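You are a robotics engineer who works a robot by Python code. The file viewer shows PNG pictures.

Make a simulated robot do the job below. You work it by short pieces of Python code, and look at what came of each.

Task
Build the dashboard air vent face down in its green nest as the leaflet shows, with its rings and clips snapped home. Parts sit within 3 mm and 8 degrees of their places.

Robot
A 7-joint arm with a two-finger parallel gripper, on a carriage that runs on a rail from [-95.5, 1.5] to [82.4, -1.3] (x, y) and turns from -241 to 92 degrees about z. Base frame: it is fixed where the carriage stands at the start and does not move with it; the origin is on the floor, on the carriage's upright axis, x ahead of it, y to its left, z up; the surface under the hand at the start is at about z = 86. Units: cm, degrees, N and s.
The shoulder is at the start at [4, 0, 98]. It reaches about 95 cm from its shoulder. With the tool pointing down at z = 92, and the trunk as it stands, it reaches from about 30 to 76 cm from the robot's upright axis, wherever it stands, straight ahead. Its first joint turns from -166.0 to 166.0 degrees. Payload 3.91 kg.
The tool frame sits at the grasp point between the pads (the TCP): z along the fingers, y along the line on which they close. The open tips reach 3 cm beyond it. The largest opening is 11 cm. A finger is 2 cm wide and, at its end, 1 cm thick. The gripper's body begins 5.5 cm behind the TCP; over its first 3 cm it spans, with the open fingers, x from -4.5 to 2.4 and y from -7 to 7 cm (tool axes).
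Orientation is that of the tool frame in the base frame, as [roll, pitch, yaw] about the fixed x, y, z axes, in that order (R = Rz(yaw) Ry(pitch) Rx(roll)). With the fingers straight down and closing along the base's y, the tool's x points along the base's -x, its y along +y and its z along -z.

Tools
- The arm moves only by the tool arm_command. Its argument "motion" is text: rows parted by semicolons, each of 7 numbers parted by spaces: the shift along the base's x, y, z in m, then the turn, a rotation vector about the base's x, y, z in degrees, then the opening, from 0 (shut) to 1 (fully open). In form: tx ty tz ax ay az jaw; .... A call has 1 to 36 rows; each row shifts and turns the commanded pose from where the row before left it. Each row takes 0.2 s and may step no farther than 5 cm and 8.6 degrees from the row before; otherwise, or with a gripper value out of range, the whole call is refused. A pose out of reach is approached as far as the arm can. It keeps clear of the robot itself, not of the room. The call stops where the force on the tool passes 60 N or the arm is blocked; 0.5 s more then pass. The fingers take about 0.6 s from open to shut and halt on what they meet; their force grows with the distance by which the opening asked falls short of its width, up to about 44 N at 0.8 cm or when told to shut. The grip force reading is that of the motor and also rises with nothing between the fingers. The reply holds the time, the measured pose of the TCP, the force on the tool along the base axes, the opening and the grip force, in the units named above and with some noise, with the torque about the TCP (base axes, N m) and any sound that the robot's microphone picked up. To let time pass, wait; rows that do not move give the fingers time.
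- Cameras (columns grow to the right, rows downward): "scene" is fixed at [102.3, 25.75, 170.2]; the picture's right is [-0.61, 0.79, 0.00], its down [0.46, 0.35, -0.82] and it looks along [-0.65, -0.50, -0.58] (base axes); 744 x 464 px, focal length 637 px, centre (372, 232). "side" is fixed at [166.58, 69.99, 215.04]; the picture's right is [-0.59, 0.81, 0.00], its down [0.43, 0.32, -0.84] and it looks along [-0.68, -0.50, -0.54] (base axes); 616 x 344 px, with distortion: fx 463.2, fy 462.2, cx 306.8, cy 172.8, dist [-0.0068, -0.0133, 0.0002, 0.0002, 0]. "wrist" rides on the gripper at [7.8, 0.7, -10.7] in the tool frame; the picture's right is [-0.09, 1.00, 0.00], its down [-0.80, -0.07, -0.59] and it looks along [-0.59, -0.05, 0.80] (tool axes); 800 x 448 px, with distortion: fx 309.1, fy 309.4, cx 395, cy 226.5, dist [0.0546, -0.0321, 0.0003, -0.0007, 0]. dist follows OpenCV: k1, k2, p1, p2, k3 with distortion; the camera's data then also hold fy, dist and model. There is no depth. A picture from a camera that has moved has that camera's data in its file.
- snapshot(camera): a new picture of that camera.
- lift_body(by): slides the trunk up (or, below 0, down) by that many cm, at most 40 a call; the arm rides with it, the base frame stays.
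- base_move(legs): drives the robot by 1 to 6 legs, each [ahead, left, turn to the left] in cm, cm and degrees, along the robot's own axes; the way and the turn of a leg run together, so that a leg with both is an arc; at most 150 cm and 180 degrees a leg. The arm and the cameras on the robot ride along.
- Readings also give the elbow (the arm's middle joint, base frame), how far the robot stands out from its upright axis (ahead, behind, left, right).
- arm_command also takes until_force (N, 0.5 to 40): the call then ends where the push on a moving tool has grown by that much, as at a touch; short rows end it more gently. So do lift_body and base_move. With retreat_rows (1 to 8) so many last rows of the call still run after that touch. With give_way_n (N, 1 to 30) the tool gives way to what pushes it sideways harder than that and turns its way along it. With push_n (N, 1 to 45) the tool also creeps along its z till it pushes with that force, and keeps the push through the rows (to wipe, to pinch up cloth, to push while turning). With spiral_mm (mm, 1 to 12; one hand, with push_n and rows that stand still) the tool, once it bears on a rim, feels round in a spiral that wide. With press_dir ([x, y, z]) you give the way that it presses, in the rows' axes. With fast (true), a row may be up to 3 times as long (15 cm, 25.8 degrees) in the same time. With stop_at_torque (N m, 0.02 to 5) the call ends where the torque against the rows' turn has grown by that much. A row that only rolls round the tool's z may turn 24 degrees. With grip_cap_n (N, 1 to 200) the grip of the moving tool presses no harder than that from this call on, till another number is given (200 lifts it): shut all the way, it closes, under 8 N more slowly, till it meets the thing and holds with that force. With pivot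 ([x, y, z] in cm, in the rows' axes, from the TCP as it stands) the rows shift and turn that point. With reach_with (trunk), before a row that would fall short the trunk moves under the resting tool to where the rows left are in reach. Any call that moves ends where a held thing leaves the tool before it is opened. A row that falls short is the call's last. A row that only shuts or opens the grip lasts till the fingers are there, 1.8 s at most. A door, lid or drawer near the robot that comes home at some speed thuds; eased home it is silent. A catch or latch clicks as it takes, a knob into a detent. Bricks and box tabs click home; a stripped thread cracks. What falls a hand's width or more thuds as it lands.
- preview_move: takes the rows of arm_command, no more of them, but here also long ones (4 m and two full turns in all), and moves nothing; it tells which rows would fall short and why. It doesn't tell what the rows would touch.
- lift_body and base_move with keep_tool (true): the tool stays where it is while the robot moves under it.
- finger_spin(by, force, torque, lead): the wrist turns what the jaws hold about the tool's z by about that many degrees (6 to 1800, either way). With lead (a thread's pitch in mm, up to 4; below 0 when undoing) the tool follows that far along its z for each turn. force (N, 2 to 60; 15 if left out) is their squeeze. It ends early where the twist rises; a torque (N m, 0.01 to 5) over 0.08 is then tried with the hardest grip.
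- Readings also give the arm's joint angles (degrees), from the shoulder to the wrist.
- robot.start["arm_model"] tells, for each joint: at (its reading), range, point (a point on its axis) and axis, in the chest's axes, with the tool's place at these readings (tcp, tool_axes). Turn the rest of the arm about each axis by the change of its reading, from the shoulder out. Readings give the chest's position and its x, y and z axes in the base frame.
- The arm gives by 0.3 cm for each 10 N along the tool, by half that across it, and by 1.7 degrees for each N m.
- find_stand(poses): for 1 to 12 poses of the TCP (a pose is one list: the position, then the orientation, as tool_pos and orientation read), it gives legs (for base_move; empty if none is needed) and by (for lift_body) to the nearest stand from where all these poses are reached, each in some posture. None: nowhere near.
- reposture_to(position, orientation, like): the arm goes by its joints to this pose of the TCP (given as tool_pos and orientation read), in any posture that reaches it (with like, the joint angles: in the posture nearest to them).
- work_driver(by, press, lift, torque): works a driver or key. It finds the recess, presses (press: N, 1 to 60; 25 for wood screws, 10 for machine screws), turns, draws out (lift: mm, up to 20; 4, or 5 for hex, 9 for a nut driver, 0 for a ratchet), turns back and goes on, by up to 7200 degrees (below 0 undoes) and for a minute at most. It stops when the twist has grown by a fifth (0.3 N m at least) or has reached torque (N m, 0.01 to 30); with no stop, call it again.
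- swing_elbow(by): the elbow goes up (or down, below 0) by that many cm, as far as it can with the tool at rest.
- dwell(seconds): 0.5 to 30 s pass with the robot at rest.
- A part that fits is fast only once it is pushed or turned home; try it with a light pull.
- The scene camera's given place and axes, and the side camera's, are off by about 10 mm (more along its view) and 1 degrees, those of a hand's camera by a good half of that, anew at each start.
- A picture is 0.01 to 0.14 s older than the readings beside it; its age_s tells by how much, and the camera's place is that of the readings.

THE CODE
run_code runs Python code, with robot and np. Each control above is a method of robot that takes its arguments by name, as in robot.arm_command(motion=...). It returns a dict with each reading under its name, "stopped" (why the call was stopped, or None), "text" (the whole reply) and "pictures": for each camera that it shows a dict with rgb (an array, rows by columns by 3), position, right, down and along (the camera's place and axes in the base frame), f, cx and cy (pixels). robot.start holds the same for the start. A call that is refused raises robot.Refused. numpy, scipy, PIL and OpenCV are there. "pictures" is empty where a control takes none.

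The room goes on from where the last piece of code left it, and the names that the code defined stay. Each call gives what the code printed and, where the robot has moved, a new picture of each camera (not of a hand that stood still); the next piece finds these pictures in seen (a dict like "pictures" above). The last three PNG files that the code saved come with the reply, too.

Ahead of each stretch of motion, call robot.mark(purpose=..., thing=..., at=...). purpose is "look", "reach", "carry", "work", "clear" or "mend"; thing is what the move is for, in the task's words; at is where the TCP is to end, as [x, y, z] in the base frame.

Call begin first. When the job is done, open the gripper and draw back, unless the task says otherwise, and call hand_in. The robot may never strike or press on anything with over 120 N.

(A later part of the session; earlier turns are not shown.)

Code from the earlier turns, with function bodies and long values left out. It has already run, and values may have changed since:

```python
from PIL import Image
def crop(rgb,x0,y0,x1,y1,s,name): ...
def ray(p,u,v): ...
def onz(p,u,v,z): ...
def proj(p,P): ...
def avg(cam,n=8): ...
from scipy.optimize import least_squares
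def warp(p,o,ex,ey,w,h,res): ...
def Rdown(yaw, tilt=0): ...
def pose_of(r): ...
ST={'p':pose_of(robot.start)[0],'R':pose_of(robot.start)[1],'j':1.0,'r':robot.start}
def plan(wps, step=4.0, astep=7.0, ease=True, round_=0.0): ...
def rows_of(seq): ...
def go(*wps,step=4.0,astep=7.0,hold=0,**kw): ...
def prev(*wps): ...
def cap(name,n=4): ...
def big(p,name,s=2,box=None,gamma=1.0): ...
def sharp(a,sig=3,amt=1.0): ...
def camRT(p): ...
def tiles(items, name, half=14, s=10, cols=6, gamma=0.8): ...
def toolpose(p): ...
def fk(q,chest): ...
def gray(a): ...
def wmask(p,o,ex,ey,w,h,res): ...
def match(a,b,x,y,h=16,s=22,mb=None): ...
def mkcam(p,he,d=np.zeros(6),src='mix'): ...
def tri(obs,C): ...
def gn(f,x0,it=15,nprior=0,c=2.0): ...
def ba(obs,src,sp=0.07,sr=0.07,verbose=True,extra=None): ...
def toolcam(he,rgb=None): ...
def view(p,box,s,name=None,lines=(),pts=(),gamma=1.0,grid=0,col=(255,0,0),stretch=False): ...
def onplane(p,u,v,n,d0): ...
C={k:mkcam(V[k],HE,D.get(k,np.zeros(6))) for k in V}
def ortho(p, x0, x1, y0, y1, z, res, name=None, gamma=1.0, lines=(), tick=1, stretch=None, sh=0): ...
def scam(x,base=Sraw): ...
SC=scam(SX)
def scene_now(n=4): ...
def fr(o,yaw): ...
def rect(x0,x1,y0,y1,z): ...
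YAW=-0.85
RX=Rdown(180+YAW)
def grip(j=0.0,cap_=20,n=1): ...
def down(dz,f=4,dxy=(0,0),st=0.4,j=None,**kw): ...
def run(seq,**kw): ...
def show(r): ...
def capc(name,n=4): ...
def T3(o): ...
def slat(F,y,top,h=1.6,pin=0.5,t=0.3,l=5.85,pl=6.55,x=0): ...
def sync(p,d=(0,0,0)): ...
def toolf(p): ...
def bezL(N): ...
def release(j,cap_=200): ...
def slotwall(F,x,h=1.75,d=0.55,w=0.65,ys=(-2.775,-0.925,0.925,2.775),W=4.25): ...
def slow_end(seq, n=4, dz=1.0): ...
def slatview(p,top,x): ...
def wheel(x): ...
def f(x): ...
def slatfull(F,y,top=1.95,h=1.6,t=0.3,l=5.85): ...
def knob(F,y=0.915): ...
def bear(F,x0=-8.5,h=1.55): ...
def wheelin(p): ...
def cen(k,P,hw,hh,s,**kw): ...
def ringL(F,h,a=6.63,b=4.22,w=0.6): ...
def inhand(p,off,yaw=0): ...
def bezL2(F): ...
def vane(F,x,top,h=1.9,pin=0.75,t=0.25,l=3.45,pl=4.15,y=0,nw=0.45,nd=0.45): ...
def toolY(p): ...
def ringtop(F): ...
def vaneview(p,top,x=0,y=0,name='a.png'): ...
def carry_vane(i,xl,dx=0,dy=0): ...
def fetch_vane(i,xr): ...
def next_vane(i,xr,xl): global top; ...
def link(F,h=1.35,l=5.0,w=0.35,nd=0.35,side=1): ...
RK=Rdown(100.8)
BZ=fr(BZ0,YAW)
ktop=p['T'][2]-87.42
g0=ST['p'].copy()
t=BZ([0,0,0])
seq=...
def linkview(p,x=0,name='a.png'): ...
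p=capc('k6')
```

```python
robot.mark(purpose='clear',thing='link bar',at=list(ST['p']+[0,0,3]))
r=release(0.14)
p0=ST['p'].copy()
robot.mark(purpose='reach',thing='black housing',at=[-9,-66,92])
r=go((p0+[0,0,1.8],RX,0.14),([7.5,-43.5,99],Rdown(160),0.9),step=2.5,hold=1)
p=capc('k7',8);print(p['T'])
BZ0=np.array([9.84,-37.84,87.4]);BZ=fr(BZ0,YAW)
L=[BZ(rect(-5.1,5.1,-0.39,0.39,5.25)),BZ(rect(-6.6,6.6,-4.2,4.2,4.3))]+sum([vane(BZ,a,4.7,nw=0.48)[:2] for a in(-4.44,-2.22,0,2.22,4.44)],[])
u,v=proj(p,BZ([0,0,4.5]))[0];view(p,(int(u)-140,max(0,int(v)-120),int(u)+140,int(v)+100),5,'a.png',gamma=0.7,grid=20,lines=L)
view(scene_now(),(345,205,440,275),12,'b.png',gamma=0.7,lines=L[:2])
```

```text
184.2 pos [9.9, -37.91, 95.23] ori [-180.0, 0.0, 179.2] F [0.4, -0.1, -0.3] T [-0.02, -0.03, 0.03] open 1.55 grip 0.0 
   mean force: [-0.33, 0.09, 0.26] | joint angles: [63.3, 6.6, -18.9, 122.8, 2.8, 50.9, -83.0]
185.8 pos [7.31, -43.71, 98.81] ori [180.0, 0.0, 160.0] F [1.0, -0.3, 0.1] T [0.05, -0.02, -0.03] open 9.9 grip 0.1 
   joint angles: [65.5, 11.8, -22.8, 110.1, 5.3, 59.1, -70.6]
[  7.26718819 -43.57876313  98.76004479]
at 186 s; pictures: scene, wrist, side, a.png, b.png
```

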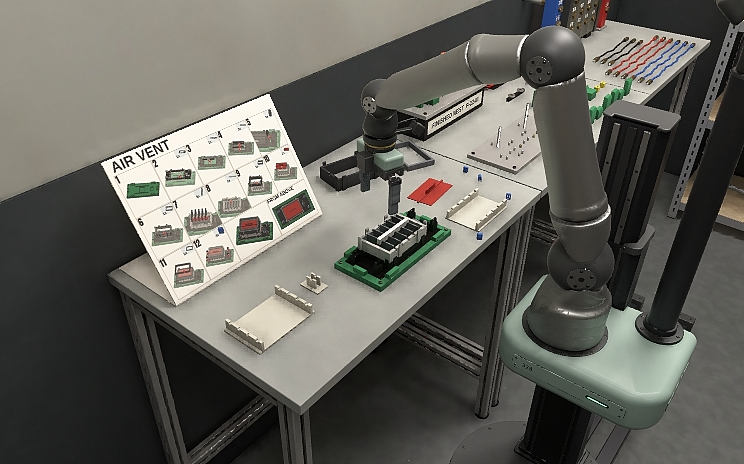

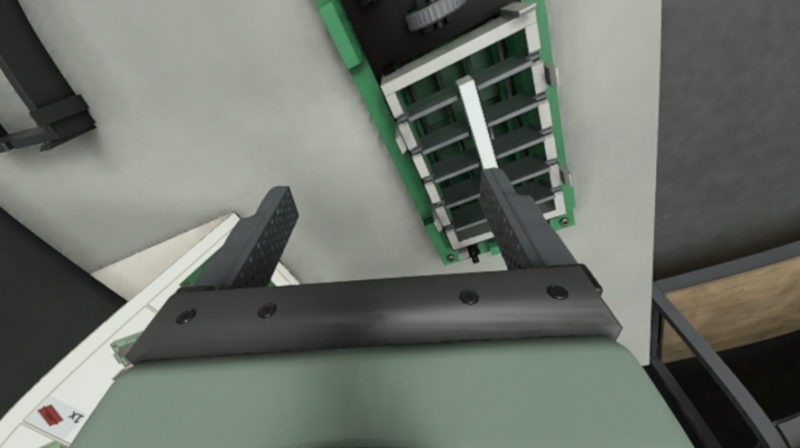

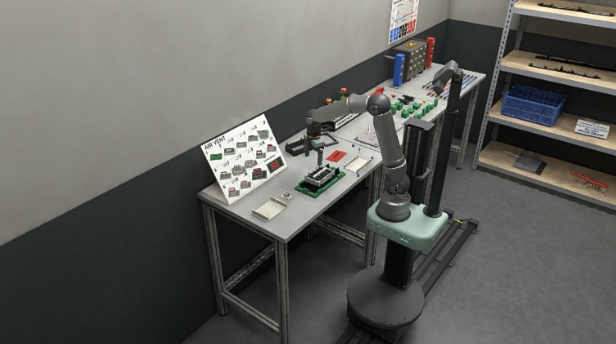

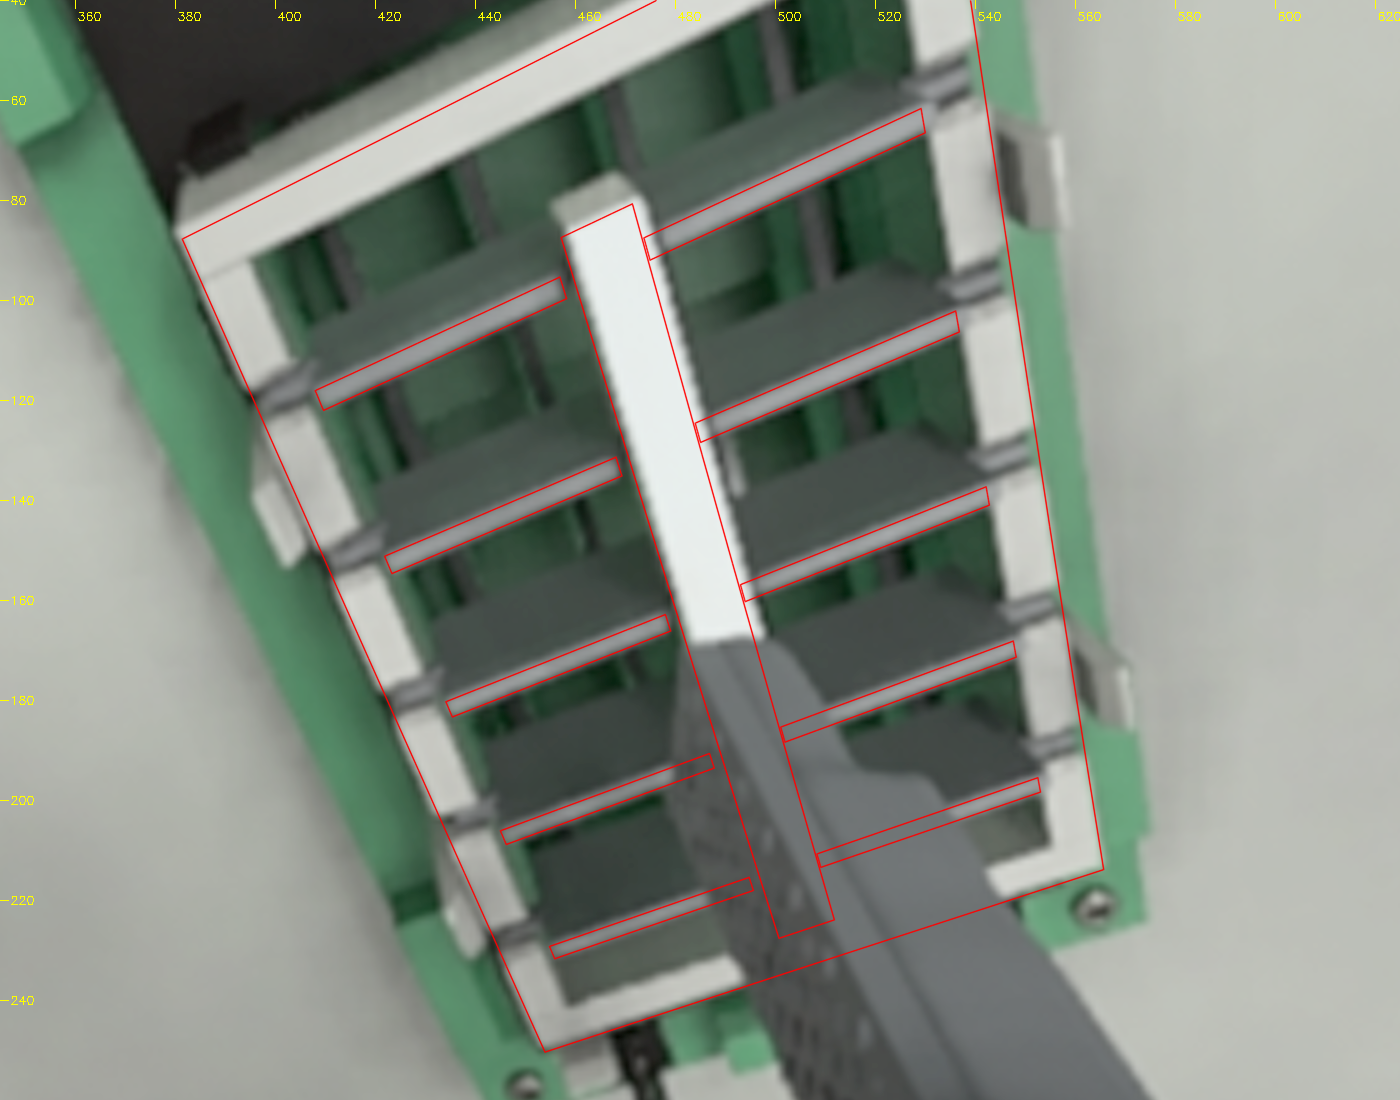

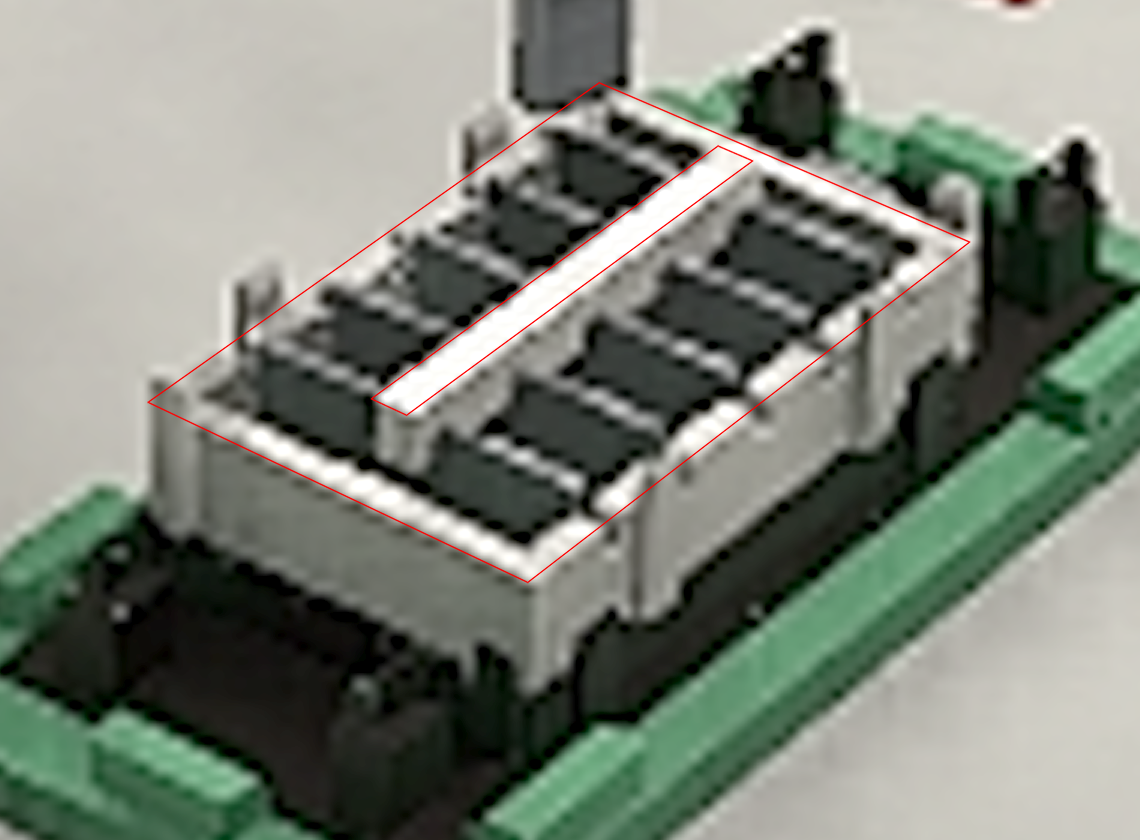

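```python
def fitbox(obs,x0,a=6.6,b=4.2):
    # obs: list of (cam,(sx,sy,top?),(u,v)); x=[cx,cy,yaw,h]
    def f(x):
        F=fr([x[0],x[1],86],x[2]);return np.concatenate([proj(c,F([s[0]*a,s[1]*b,s[2]*x[3]]))[0]-uv for c,s,uv in obs])
    s=least_squares(f,x0);print(s.x.round(2),s.fun.round(1));return s.x
HX=fitbox([(SC,(1,-1,1),(320.2,168)),(SC,(1,1,1),(339.4,179)),(SC,(-1,1,1),(380.2,165)),(SC,(-1,-1,1),(361,153.6)),(SC,(1,1,0),(338.6,190.6))],[-8,-65,15,3.5])
H=fr([HX[0],HX[1],86],HX[2])
Image.fromarray(np.hstack([view(C['w0'],(40,5,215,180),4.5,gamma=0.5,grid=20,lines=ringL(H,HX[3])[:3]),view(SC,(312,135,392,205),787.5/70,gamma=0.5,lines=ringL(H,HX[3])[:1])[:787]])).save('a.png')
```

```text
[-10.71 -66.31 -14.71   2.94] [-0.  -0.7 -0.6  1.4  0.1 -0.1  0.  -0.7  0.5 -0.1]
at 186 s; pictures: a.png
```

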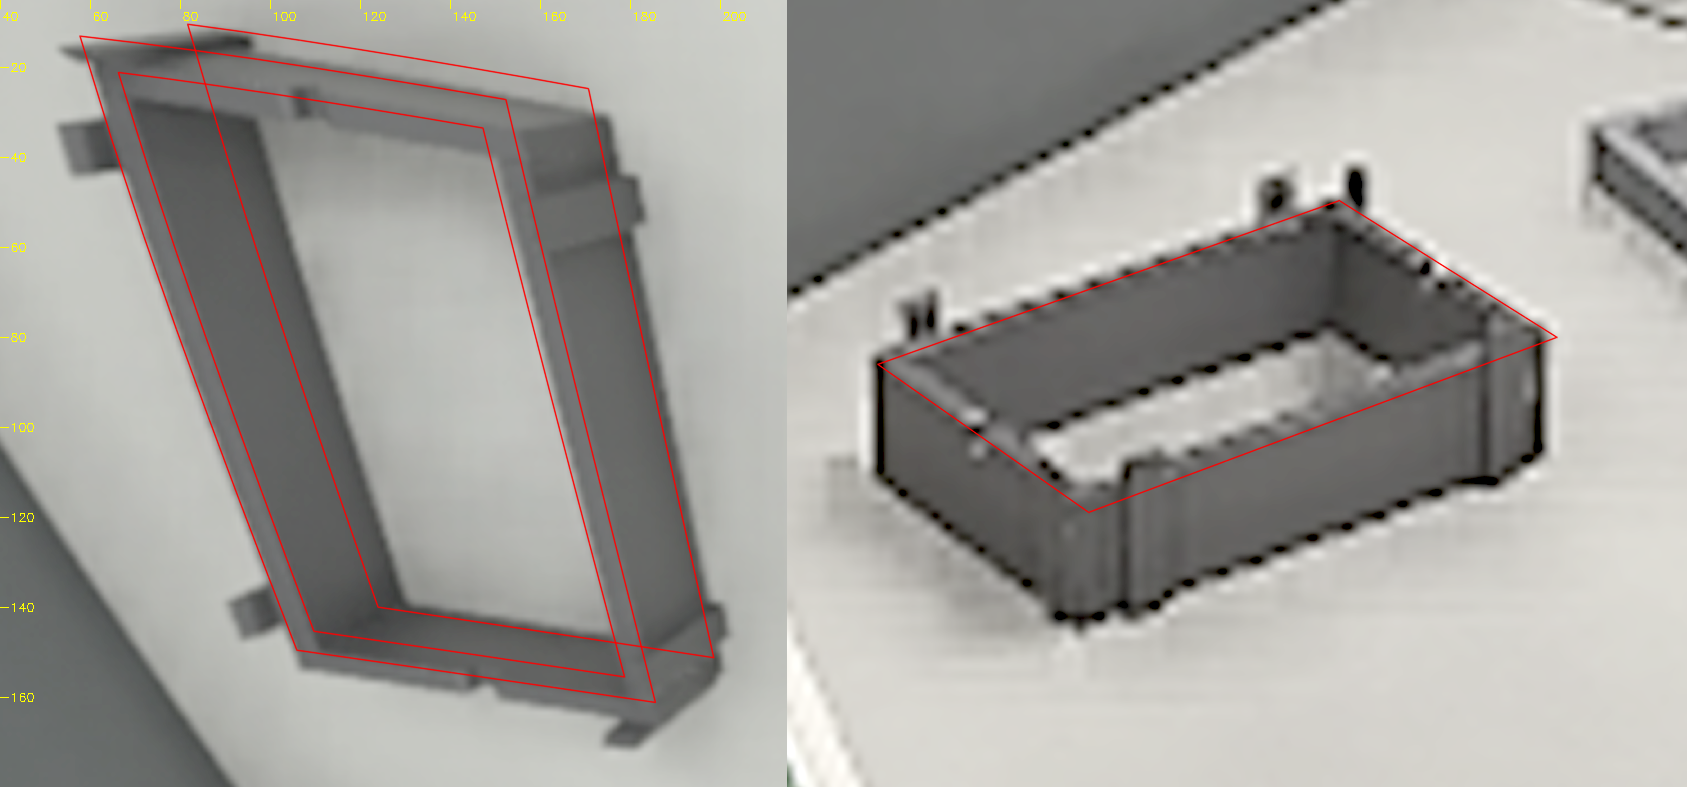

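```python
ST['p']=ST['p']+[-0.08,-0.1,-0.12]
RH=Rdown(165.3)
seq=plan([([-9,-64.5,97.5],RH,0.91),([-10.2,-66.1,96],RH,0.91)])
r=run(slow_end(seq,4,1.8))
p=capc('h1');print(p['T'])
H=fr([-10.2,-66.1,86],-14.7)
view(p,(260,20,520,285),4.2,'a.png',gamma=0.55,grid=20,lines=ringL(H,3.2))
```

```text
188.8 pos [-10.03, -66.22, 94.18] ori [-180.0, 0.3, 165.4] F [-0.1, -0.4, 0.2] T [-0.01, 0.01, -0.01] open 10.01 grip 0.0 
   joint angles: [93.1, 51.6, -20.4, 52.9, 16.4, 77.7, -95.0]
[-10.10706529 -66.18636272  94.23636464]
at 189 s; pictures: scene, wrist, side, a.png
```

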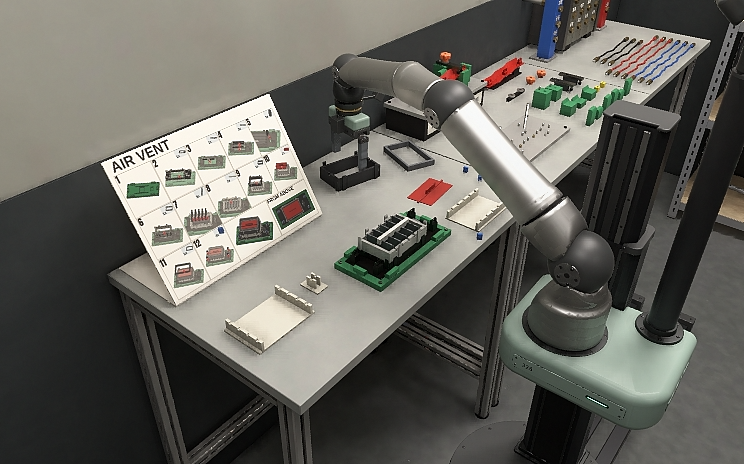

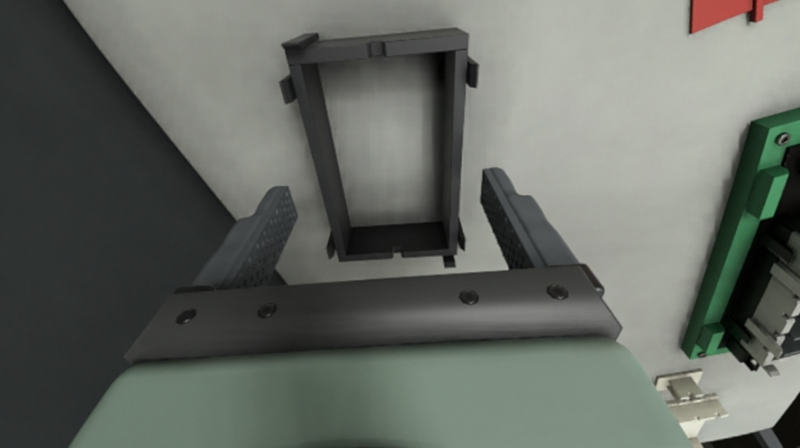

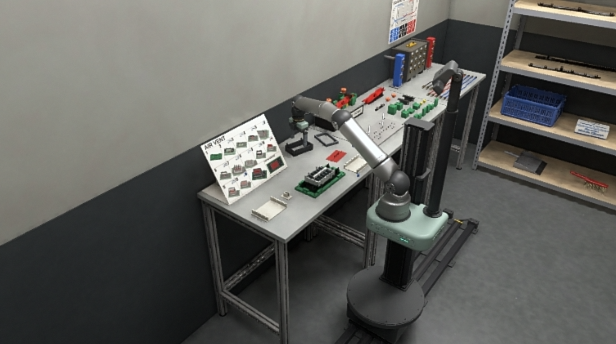

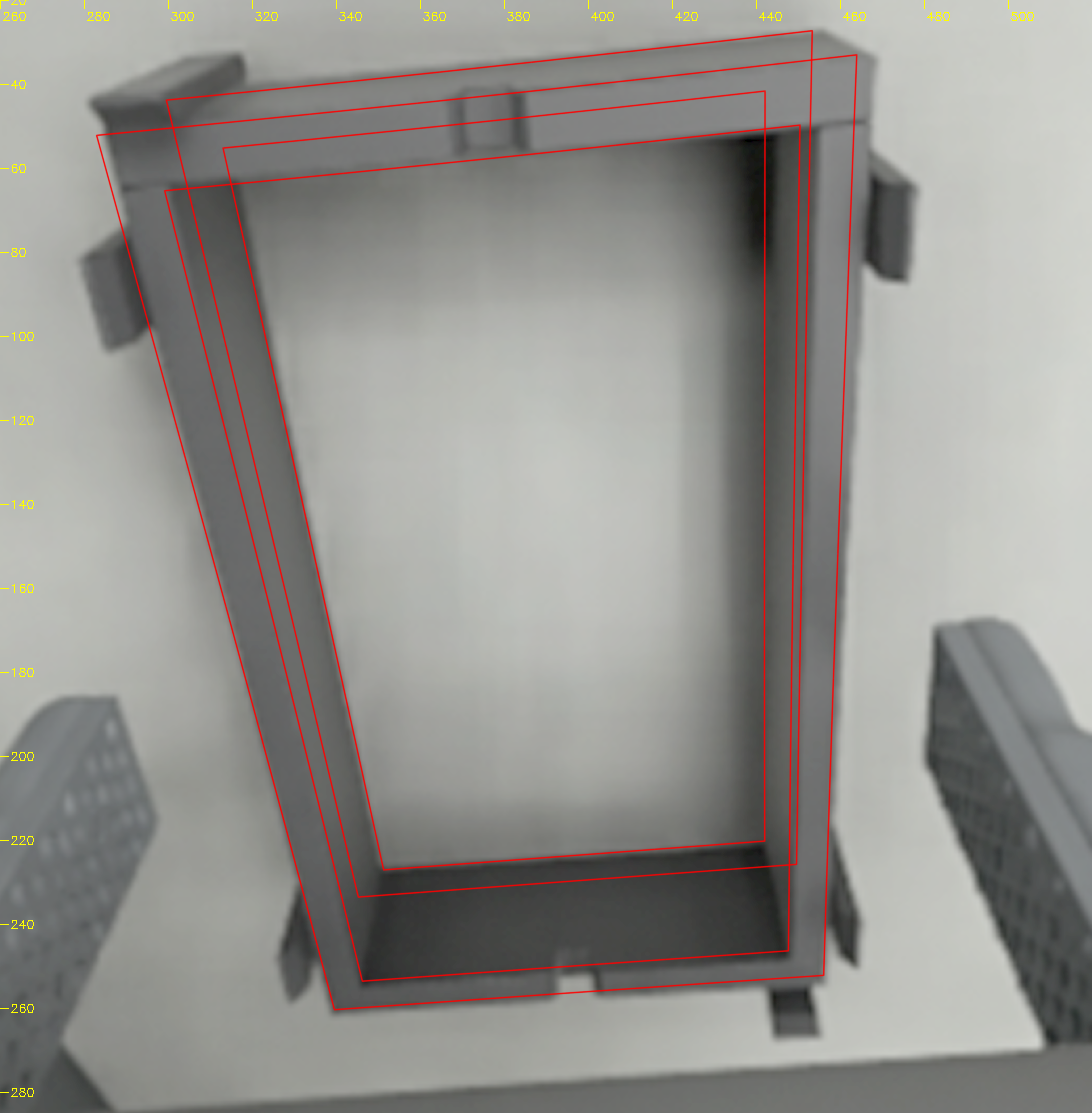

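```python
RH=Rdown(164.5)
r=run([(np.array([-10.2,-65.97,z]),RH,0.88) for z in(93.0,91.7,90.7,90.2)],until_force=8)
r=grip(0.0,40)
p=capc('h2');print(p['T']);hoff=p['T'][2]-86;g0=ST['p'].copy()
t=BZ([0,0,0]);robot.mark(purpose='carry',thing='black housing onto the grey ring',at=[t[0],t[1],91.7+hoff])
seq=plan([(g0+[0.3,0.5,4],RH,0),(g0+[4,6,8.3],Rdown(168),0),([t[0]-2,t[1]-3,98.9],Rdown(178),0),([t[0],t[1],98.6],RX,0)],step=3.5)
r=run(slow_end(seq,6,1.4))
p=capc('h3');print(p['T'],hoff)
def underL():return [BZ(rect(-5.1,5.1,-0.39,0.39,5.27)),BZ(rect(-12.35,10.08,-4.8,4.8,0.2))]+sum([vane(BZ,a,4.7,nw=0.48)[:2] for a in(-4.44,-2.22,0,2.22,4.44)],[])
view(p,(230,0,520,280),4.5,'a.png',gamma=0.6,grid=20,lines=underL()+ringL(inhand(p,[0,0,-hoff]),3.2)[:2])
```

```text
190.9 pos [-10.01, -66.01, 90.16] ori [180.0, 0.1, 164.4] F [0.6, 0.0, 0.1] T [-0.01, -0.03, -0.01] open 9.72 grip 0.0 
   joint angles: [92.8, 53.1, -20.0, 56.8, 16.8, 72.6, -94.6]
192.0 pos [-10.09, -66.1, 90.36] ori [180.0, 0.1, 164.4] F [0.8, -0.2, -0.2] T [-0.05, -0.05, 0.02] open 8.29 grip 43.9 
   mean force: [0.12, 0.29, 0.02] | joint angles: [92.9, 53.2, -19.9, 56.5, 16.8, 72.7, -94.6]
[-10.14302084 -66.07479065  90.232623  ]
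196.3 pos [10.12, -37.85, 97.24] ori [-179.7, -0.1, 179.2] F [-0.2, 0.2, -1.1] T [-0.04, -0.01, 0.02] open 8.29 grip 43.8 
   joint angles: [65.2, 4.7, -16.4, 121.1, 1.5, 54.2, -81.7]
[ 10.09668556 -37.78923017  97.19801144] 4.232623002171351
at 196 s; pictures: scene, wrist, side, a.png
```

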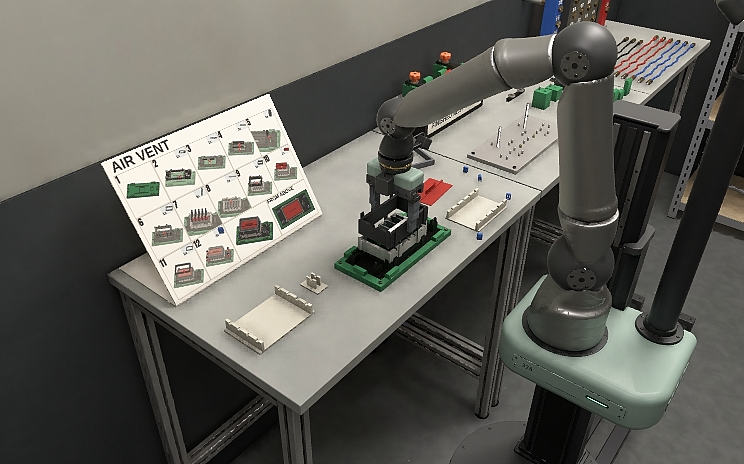

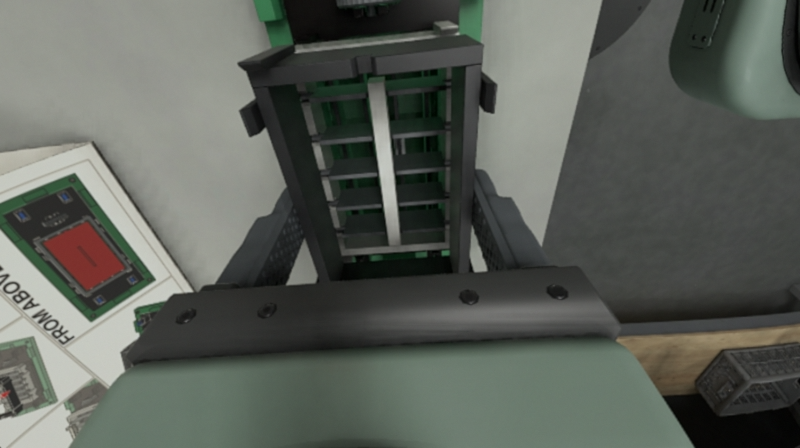

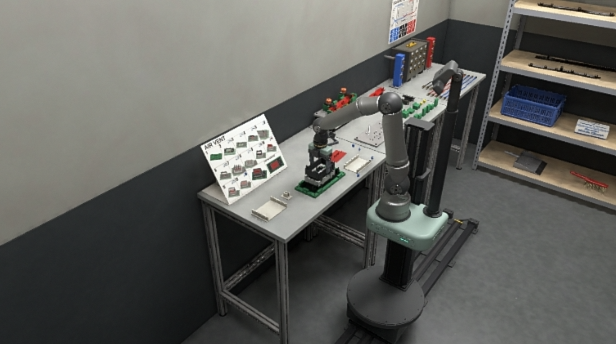

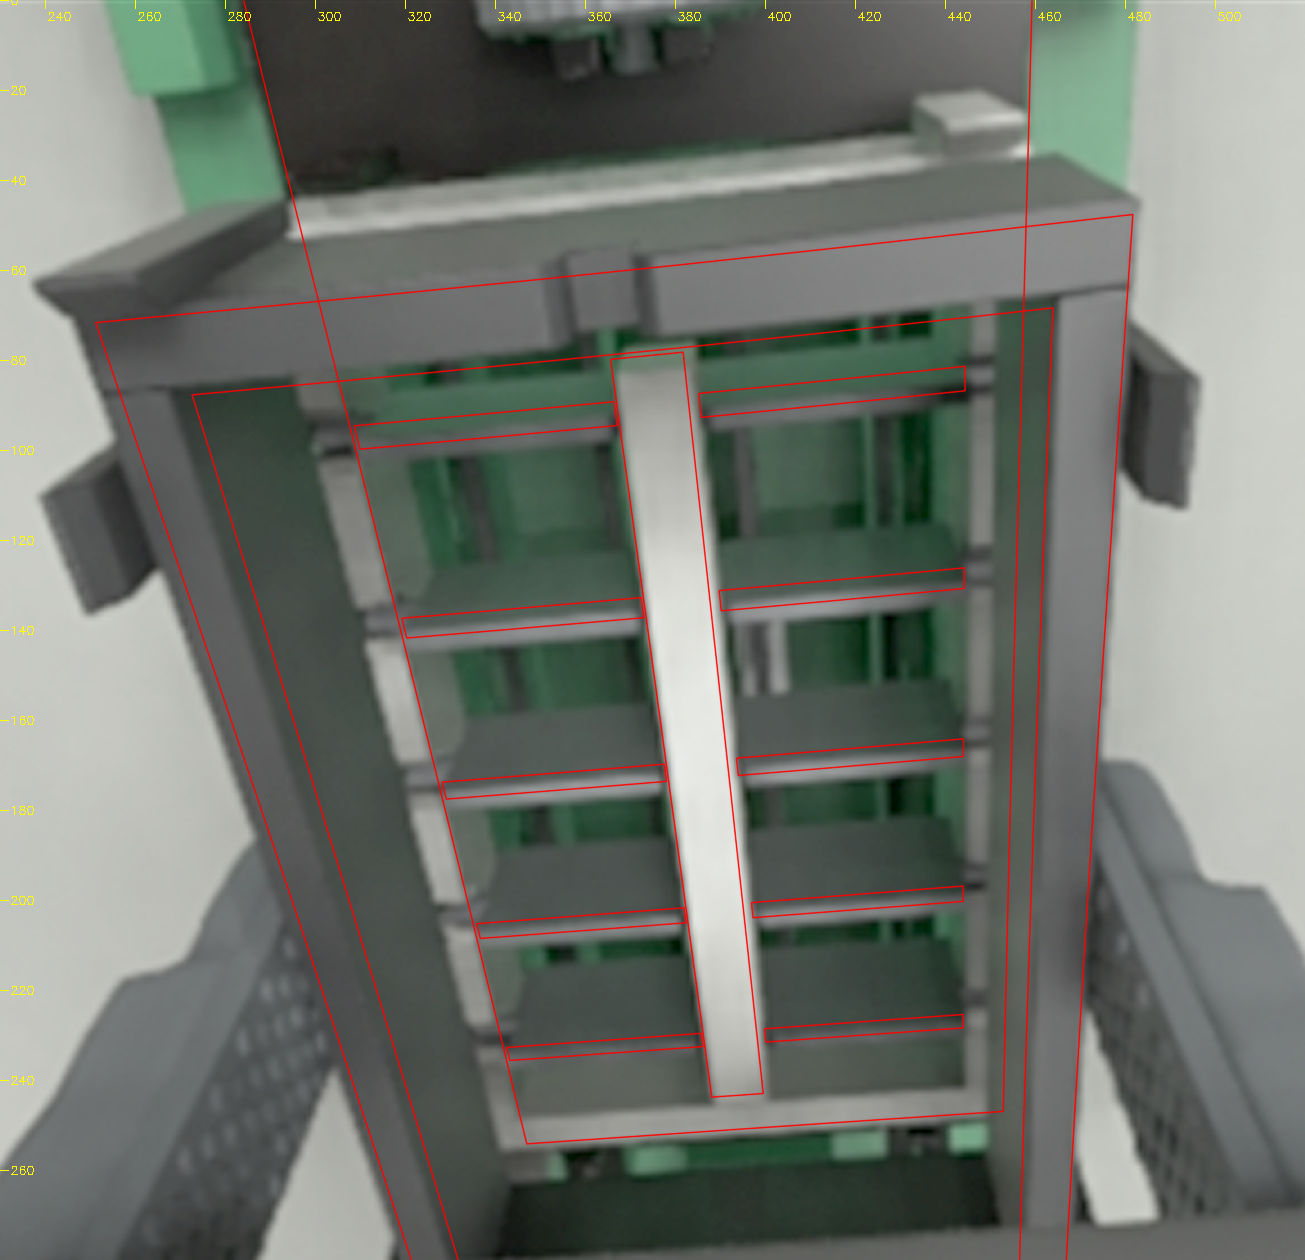

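```python
r=down(1.7,5,(0.03,-0.02),st=0.15)
p=capc('h4');print(p['T'],ST['p'],p['T'][2]-hoff)
view(p,(230,0,520,280),3.6,'a.png',gamma=0.6,grid=20,lines=underL())
```

```text
199.4 pos [10.15, -37.98, 95.85] ori [-179.7, 0.2, 179.2] F [0.1, 0.8, -2.5] T [0.04, -0.13, -0.03] open 8.29 grip 44.2 STOP
   joint angles: [65.4, 5.9, -16.5, 122.2, 2.3, 51.9, -82.4] | heard: snap | stopped in row 12: the force on the tool changed by as much as was asked; the commanded pose now lies on the r
[ 10.08889847 -37.90257729  95.78604022] [  9.87 -37.86  95.85] 91.55341721724474
at 199 s; pictures: scene, wrist, side, a.png
```

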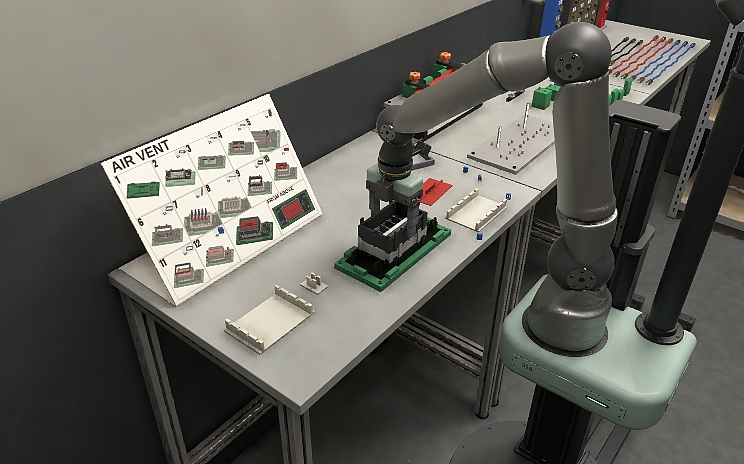

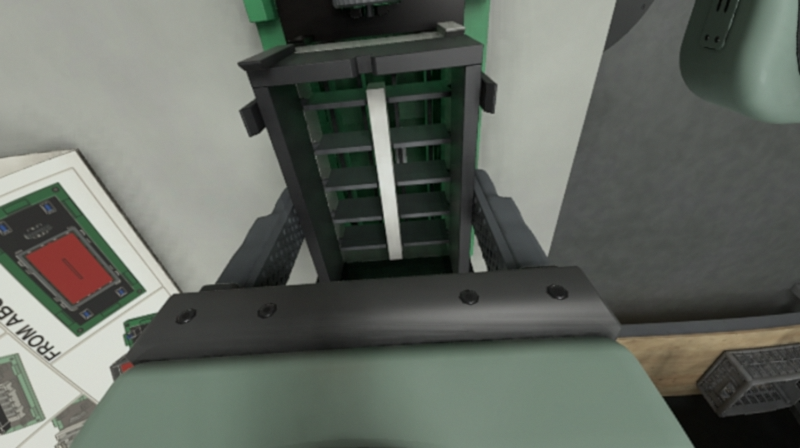

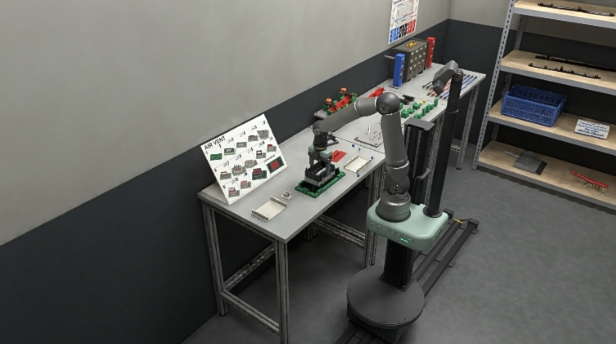

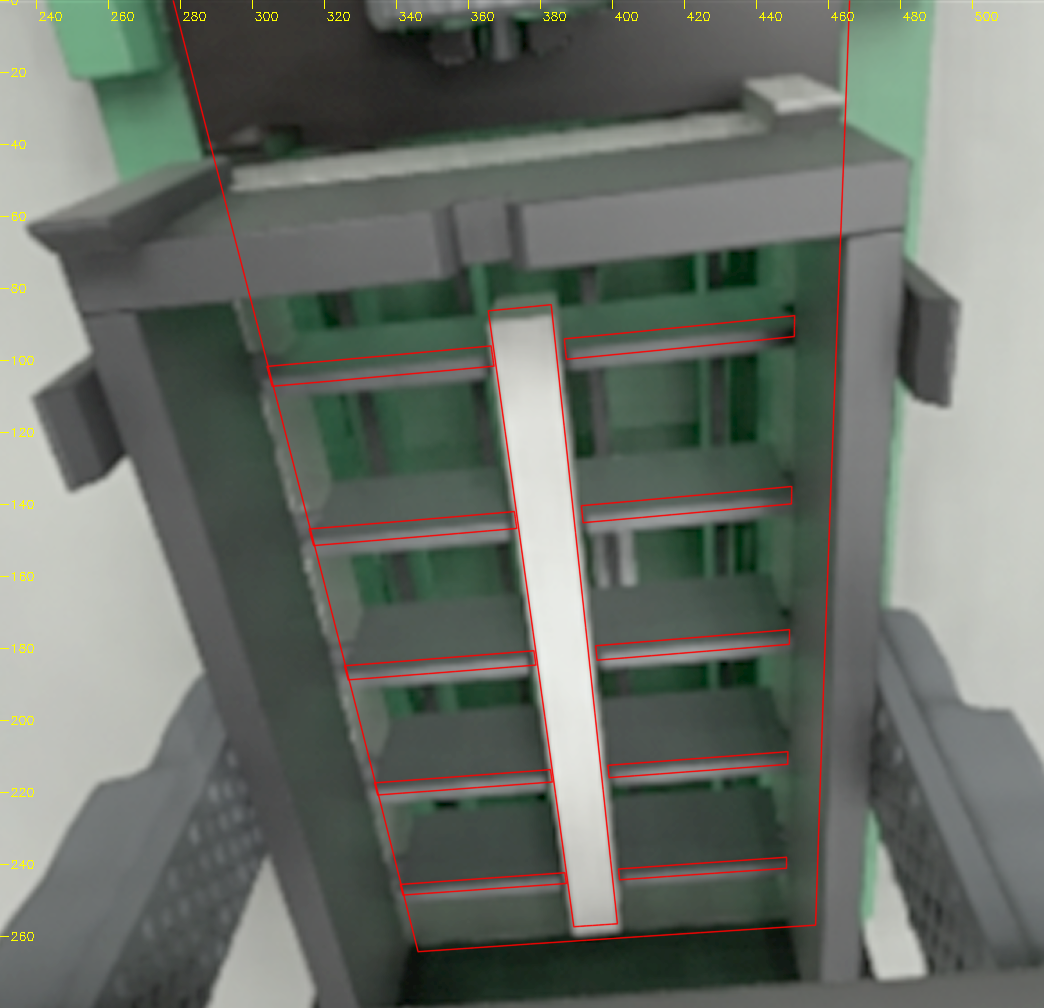

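```python
robot.mark(purpose='work',thing='press the housing home and try it',at=list(ST['p']))
r=down(1.1,22,st=0.15)
p=capc('h5');p0=ST['p'].copy()
r=run([(p0+[0,0,z],RX,0) for z in(0.15,0.3,0.35,0.35,0.35)])
q=capc('h6');print(p['T'],q['T'])
Image.fromarray(np.hstack([view(k,(230,0,420,180),4,gamma=0.6,grid=20) for k in(p,q)])).save('a.png')
```

```text
201.4 pos [10.14, -38.01, 95.84] ori [-179.8, 0.2, 179.2] F [0.2, -0.1, 0.1] T [0.06, 0.0, 0.02] open 8.29 grip 43.6 STOP
   joint angles: [65.3, 6.1, -16.6, 122.1, 2.4, 52.1, -82.5] | stopped in row 7: the force on the tool changed by as much as was asked; the commanded pose now lies on the ro
202.5 pos [10.02, -37.77, 96.08] ori [-179.4, 0.2, 179.1] F [0.3, -2.9, -3.1] T [-0.27, -0.04, 0.0] open 8.29 grip 43.8 
   mean force: [0.07, -2.85, -3.71] | joint angles: [65.1, 5.4, -16.6, 122.3, 2.1, 51.8, -82.1]
[ 10.07535235 -37.92738221  95.77638213] [ 10.07323725 -37.78988138  96.06969729]
at 203 s; pictures: scene, wrist, side, a.png
```

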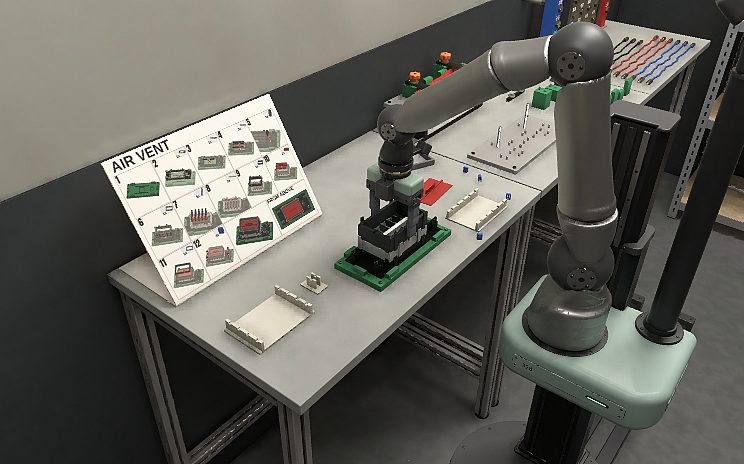

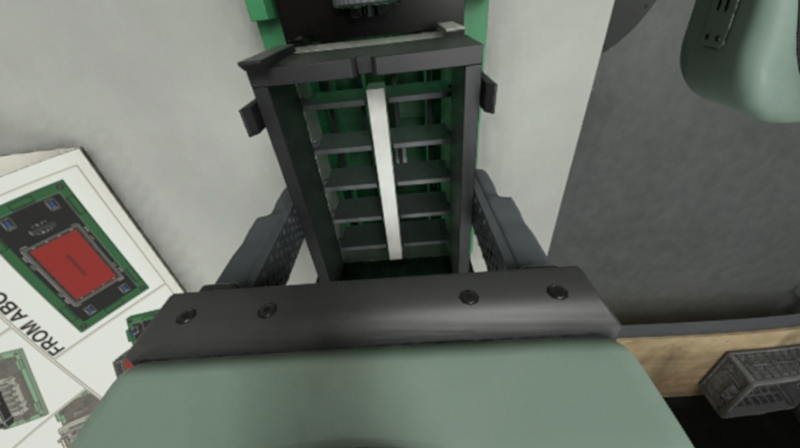

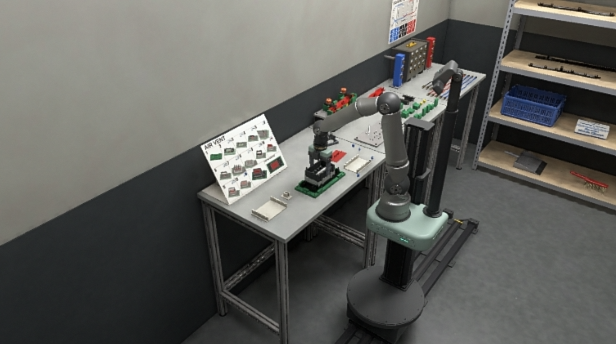

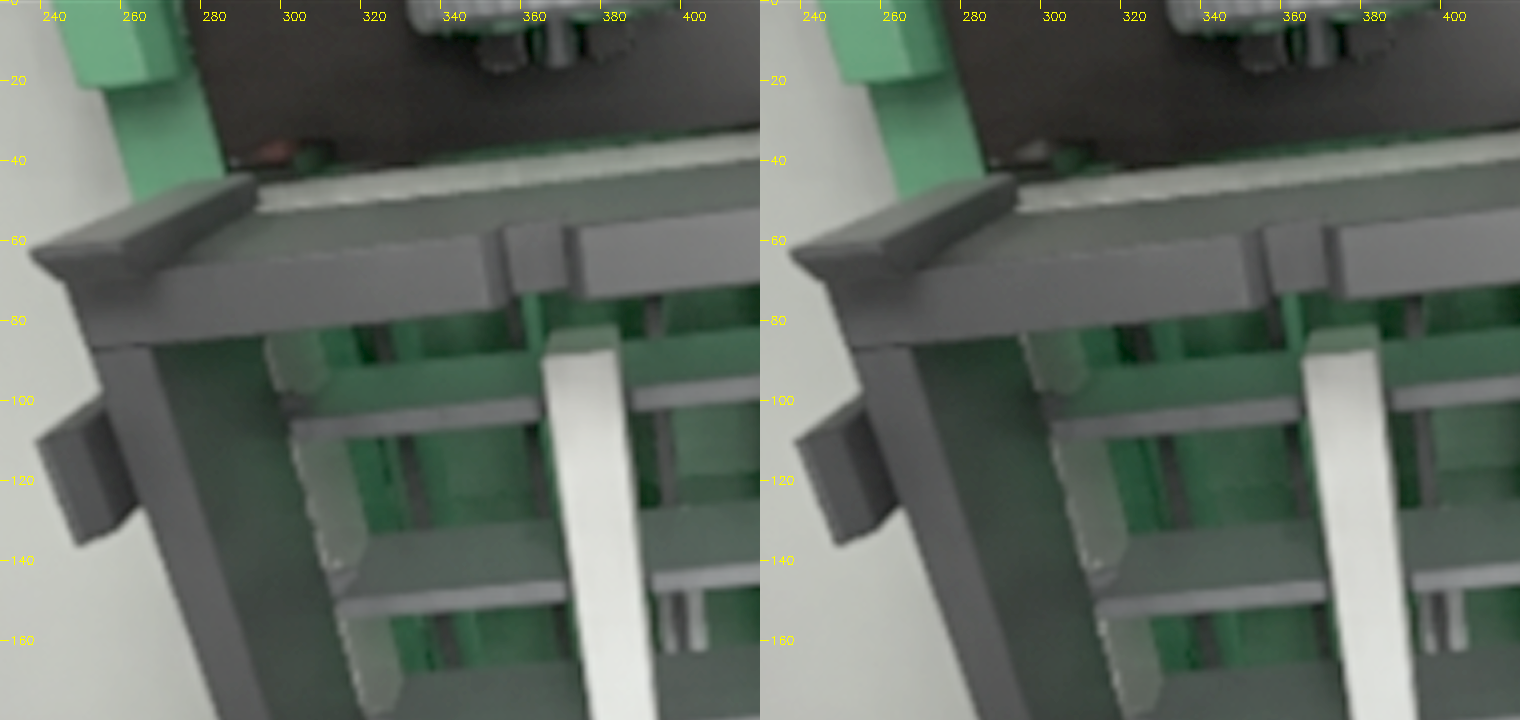

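```python
r=down(0.7,4,(0,-0.08),st=0.14)
robot.mark(purpose='clear',thing='black housing',at=list(ST['p']+[0,0,4]))
r=release(0.9)
a=ortho(C['v6'],-25,-9,-51,-40,86.3,55,gamma=0.8);b=ortho(C['w0'],-25,-9,-51,-40,86.3,55,gamma=0.8)
c=view(C['v5e'],(35,215,235,315),4.4,gamma=0.7,grid=20);d=view(SC,(402,172,460,210),880/58,gamma=0.7)
def pad(im,h):return np.vstack([im,np.zeros((h-im.shape[0],im.shape[1],3),np.uint8)])[:,:880]
Image.fromarray(np.vstack([np.hstack([a,b]),np.hstack([pad(c,580),pad(d,580)])])).save('a.png')
```

```text
204.0 pos [9.99, -37.87, 95.95] ori [180.0, 0.1, 179.1] F [0.9, 0.3, 0.0] T [0.06, 0.0, 0.0] open 8.29 grip 44.8 STOP
   joint angles: [65.3, 6.0, -16.7, 122.1, 2.4, 52.0, -82.5] | stopped in row 5: the force on the tool changed by as much as was asked; the commanded pose now lies on the ro
204.6 pos [9.99, -37.87, 95.95] ori [180.0, 0.1, 179.1] F [0.8, 0.1, -0.3] T [0.01, 0.02, -0.03] open 9.93 grip 0.1 
   mean force: [0.16, 0.14, 0.07] | joint angles: [65.3, 6.1, -16.7, 122.1, 2.4, 52.0, -82.5]
at 205 s; pictures: scene, wrist, side, a.png
```

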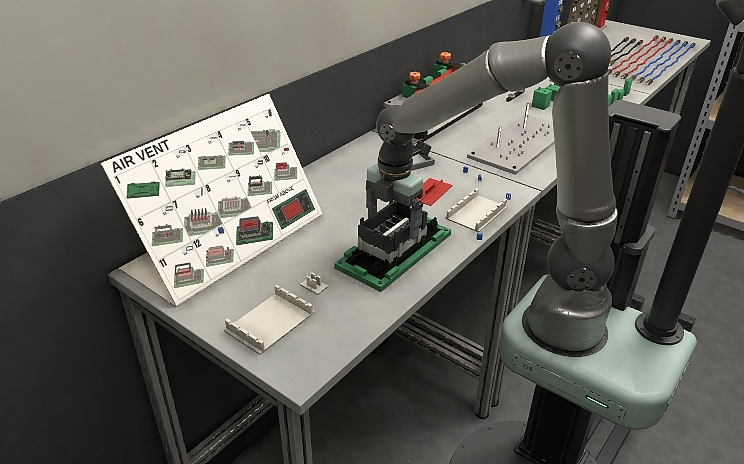

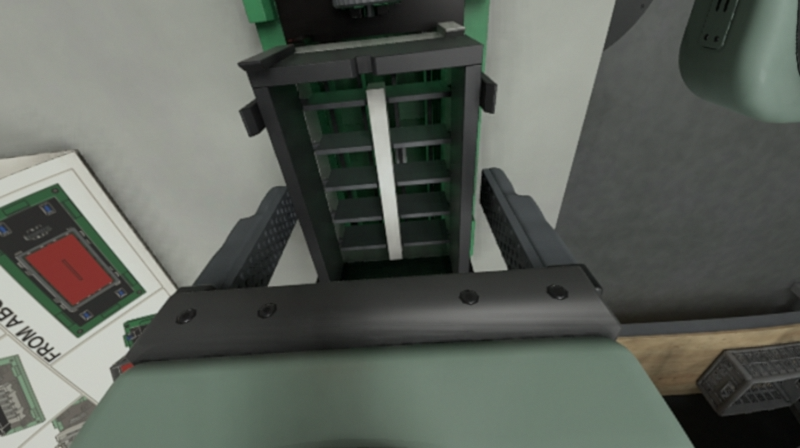

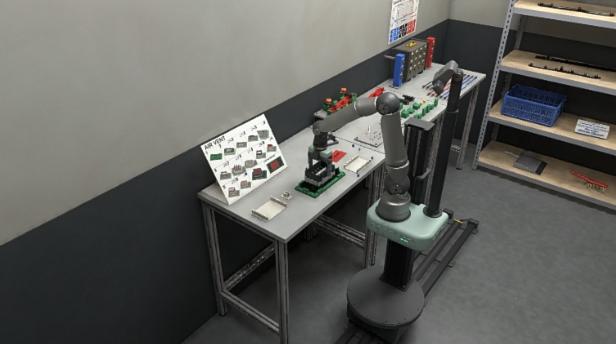

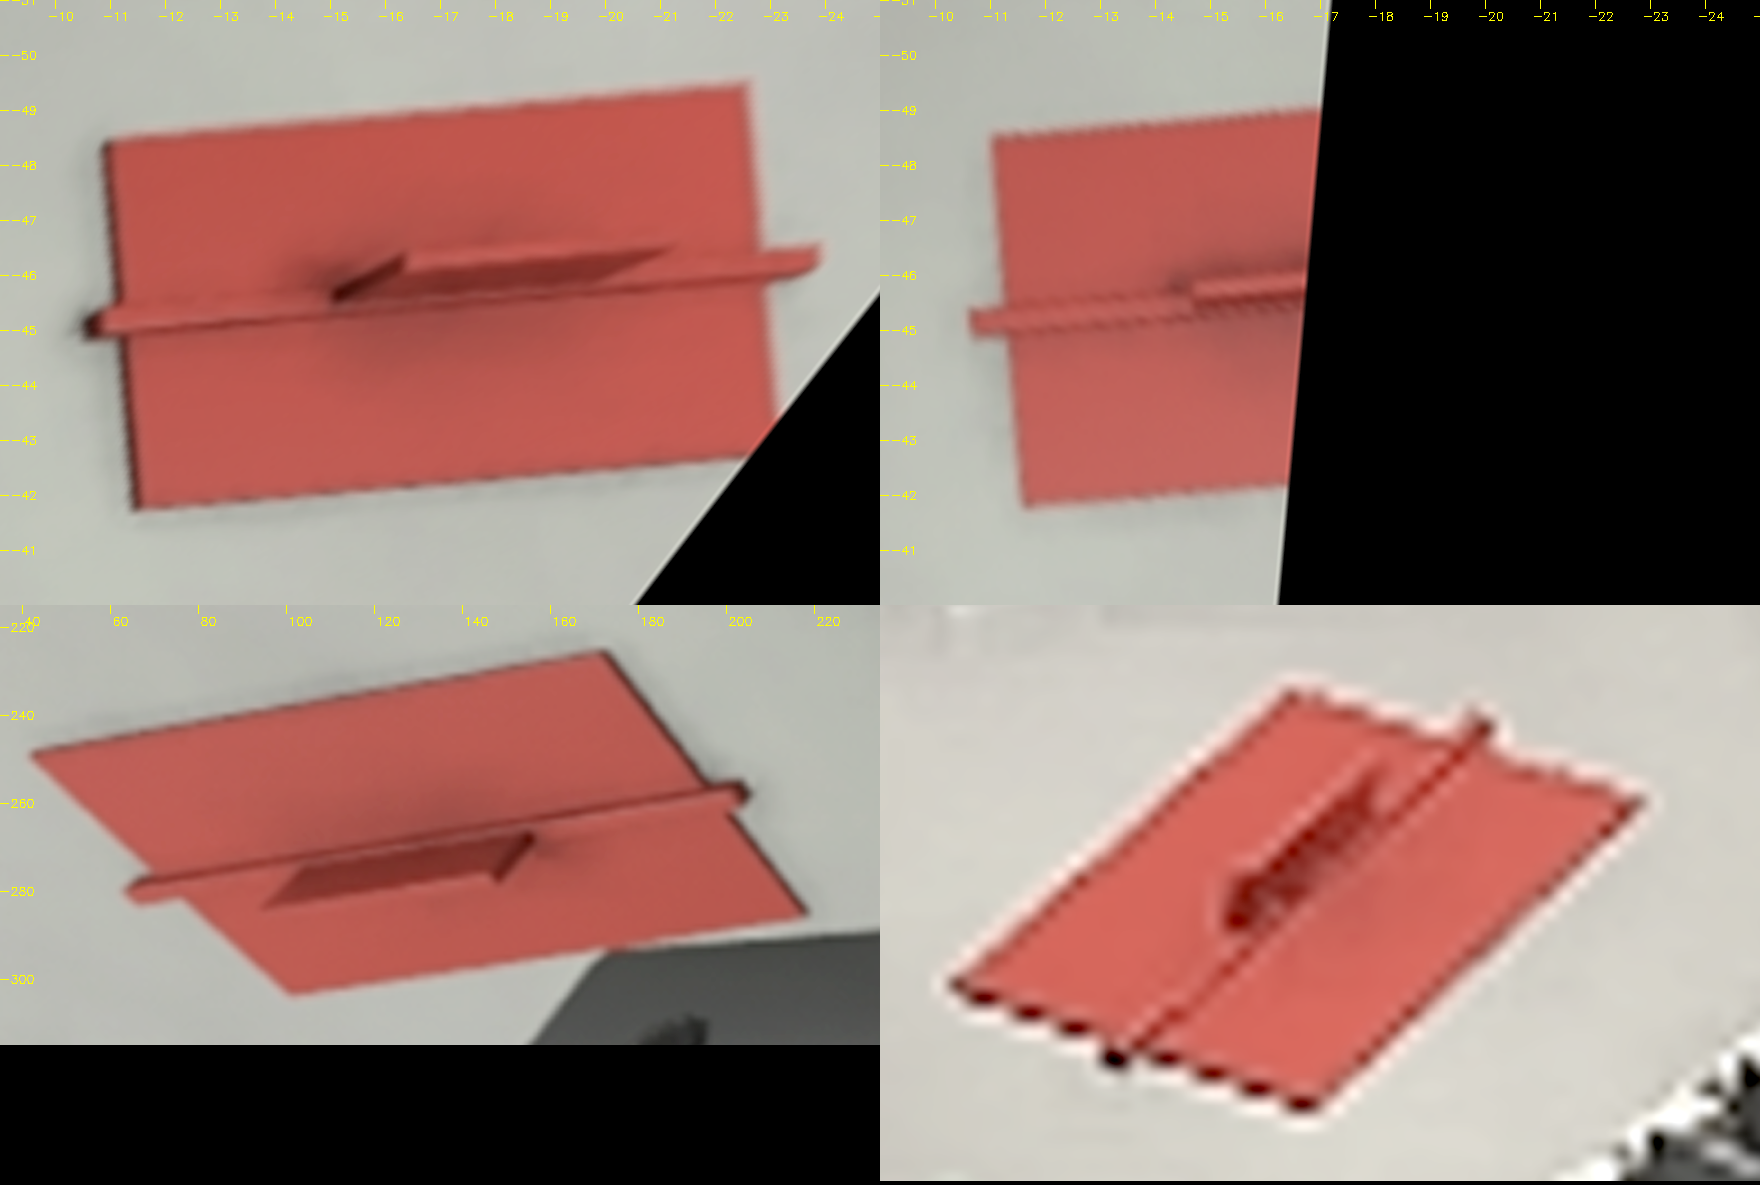

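```python
ST['p']=np.array([10.0,-37.87,95.9]);p0=ST['p'].copy()
RF=Rdown(184.9)
robot.mark(purpose='reach',thing='red flap',at=[-17.1,-45.6,89.8])
seq=plan([(p0+[0,0,4.2],RX,0.9),([3,-40,100.3],Rdown(180.5),0.7),([-15.5,-45.2,95.5],RF,0.22),([-17.1,-45.6,93.5],RF,0.2)])
r=run(slow_end(seq,4,1.7))
p=capc('f1');print(p['T'])
def flap(F):return [F(rect(-5.8,5.8,-3.38,3.38,0.2)),F(rect(-6.5,6.5,-0.25,0.25,0.35)),F(rect(-2.3,2.3,-0.17,0.17,1.55))]
FF=fr([-17.1,-45.6,86],4.9)
view(p,(280,40,480,270),4.2,'a.png',gamma=0.8,grid=20,lines=flap(FF),col=(0,255,255))
```

```text
208.0 pos [-17.0, -45.68, 91.79] ori [179.8, 0.2, -175.0] F [-0.4, 0.0, -0.4] T [0.01, -0.01, 0.01] open 2.21 grip 0.0 
   joint angles: [94.1, 27.0, -26.6, 102.1, 14.5, 54.6, -131.8]
[-17.08223291 -45.72402959  91.77375255]
at 208 s; pictures: scene, wrist, side, a.png
```

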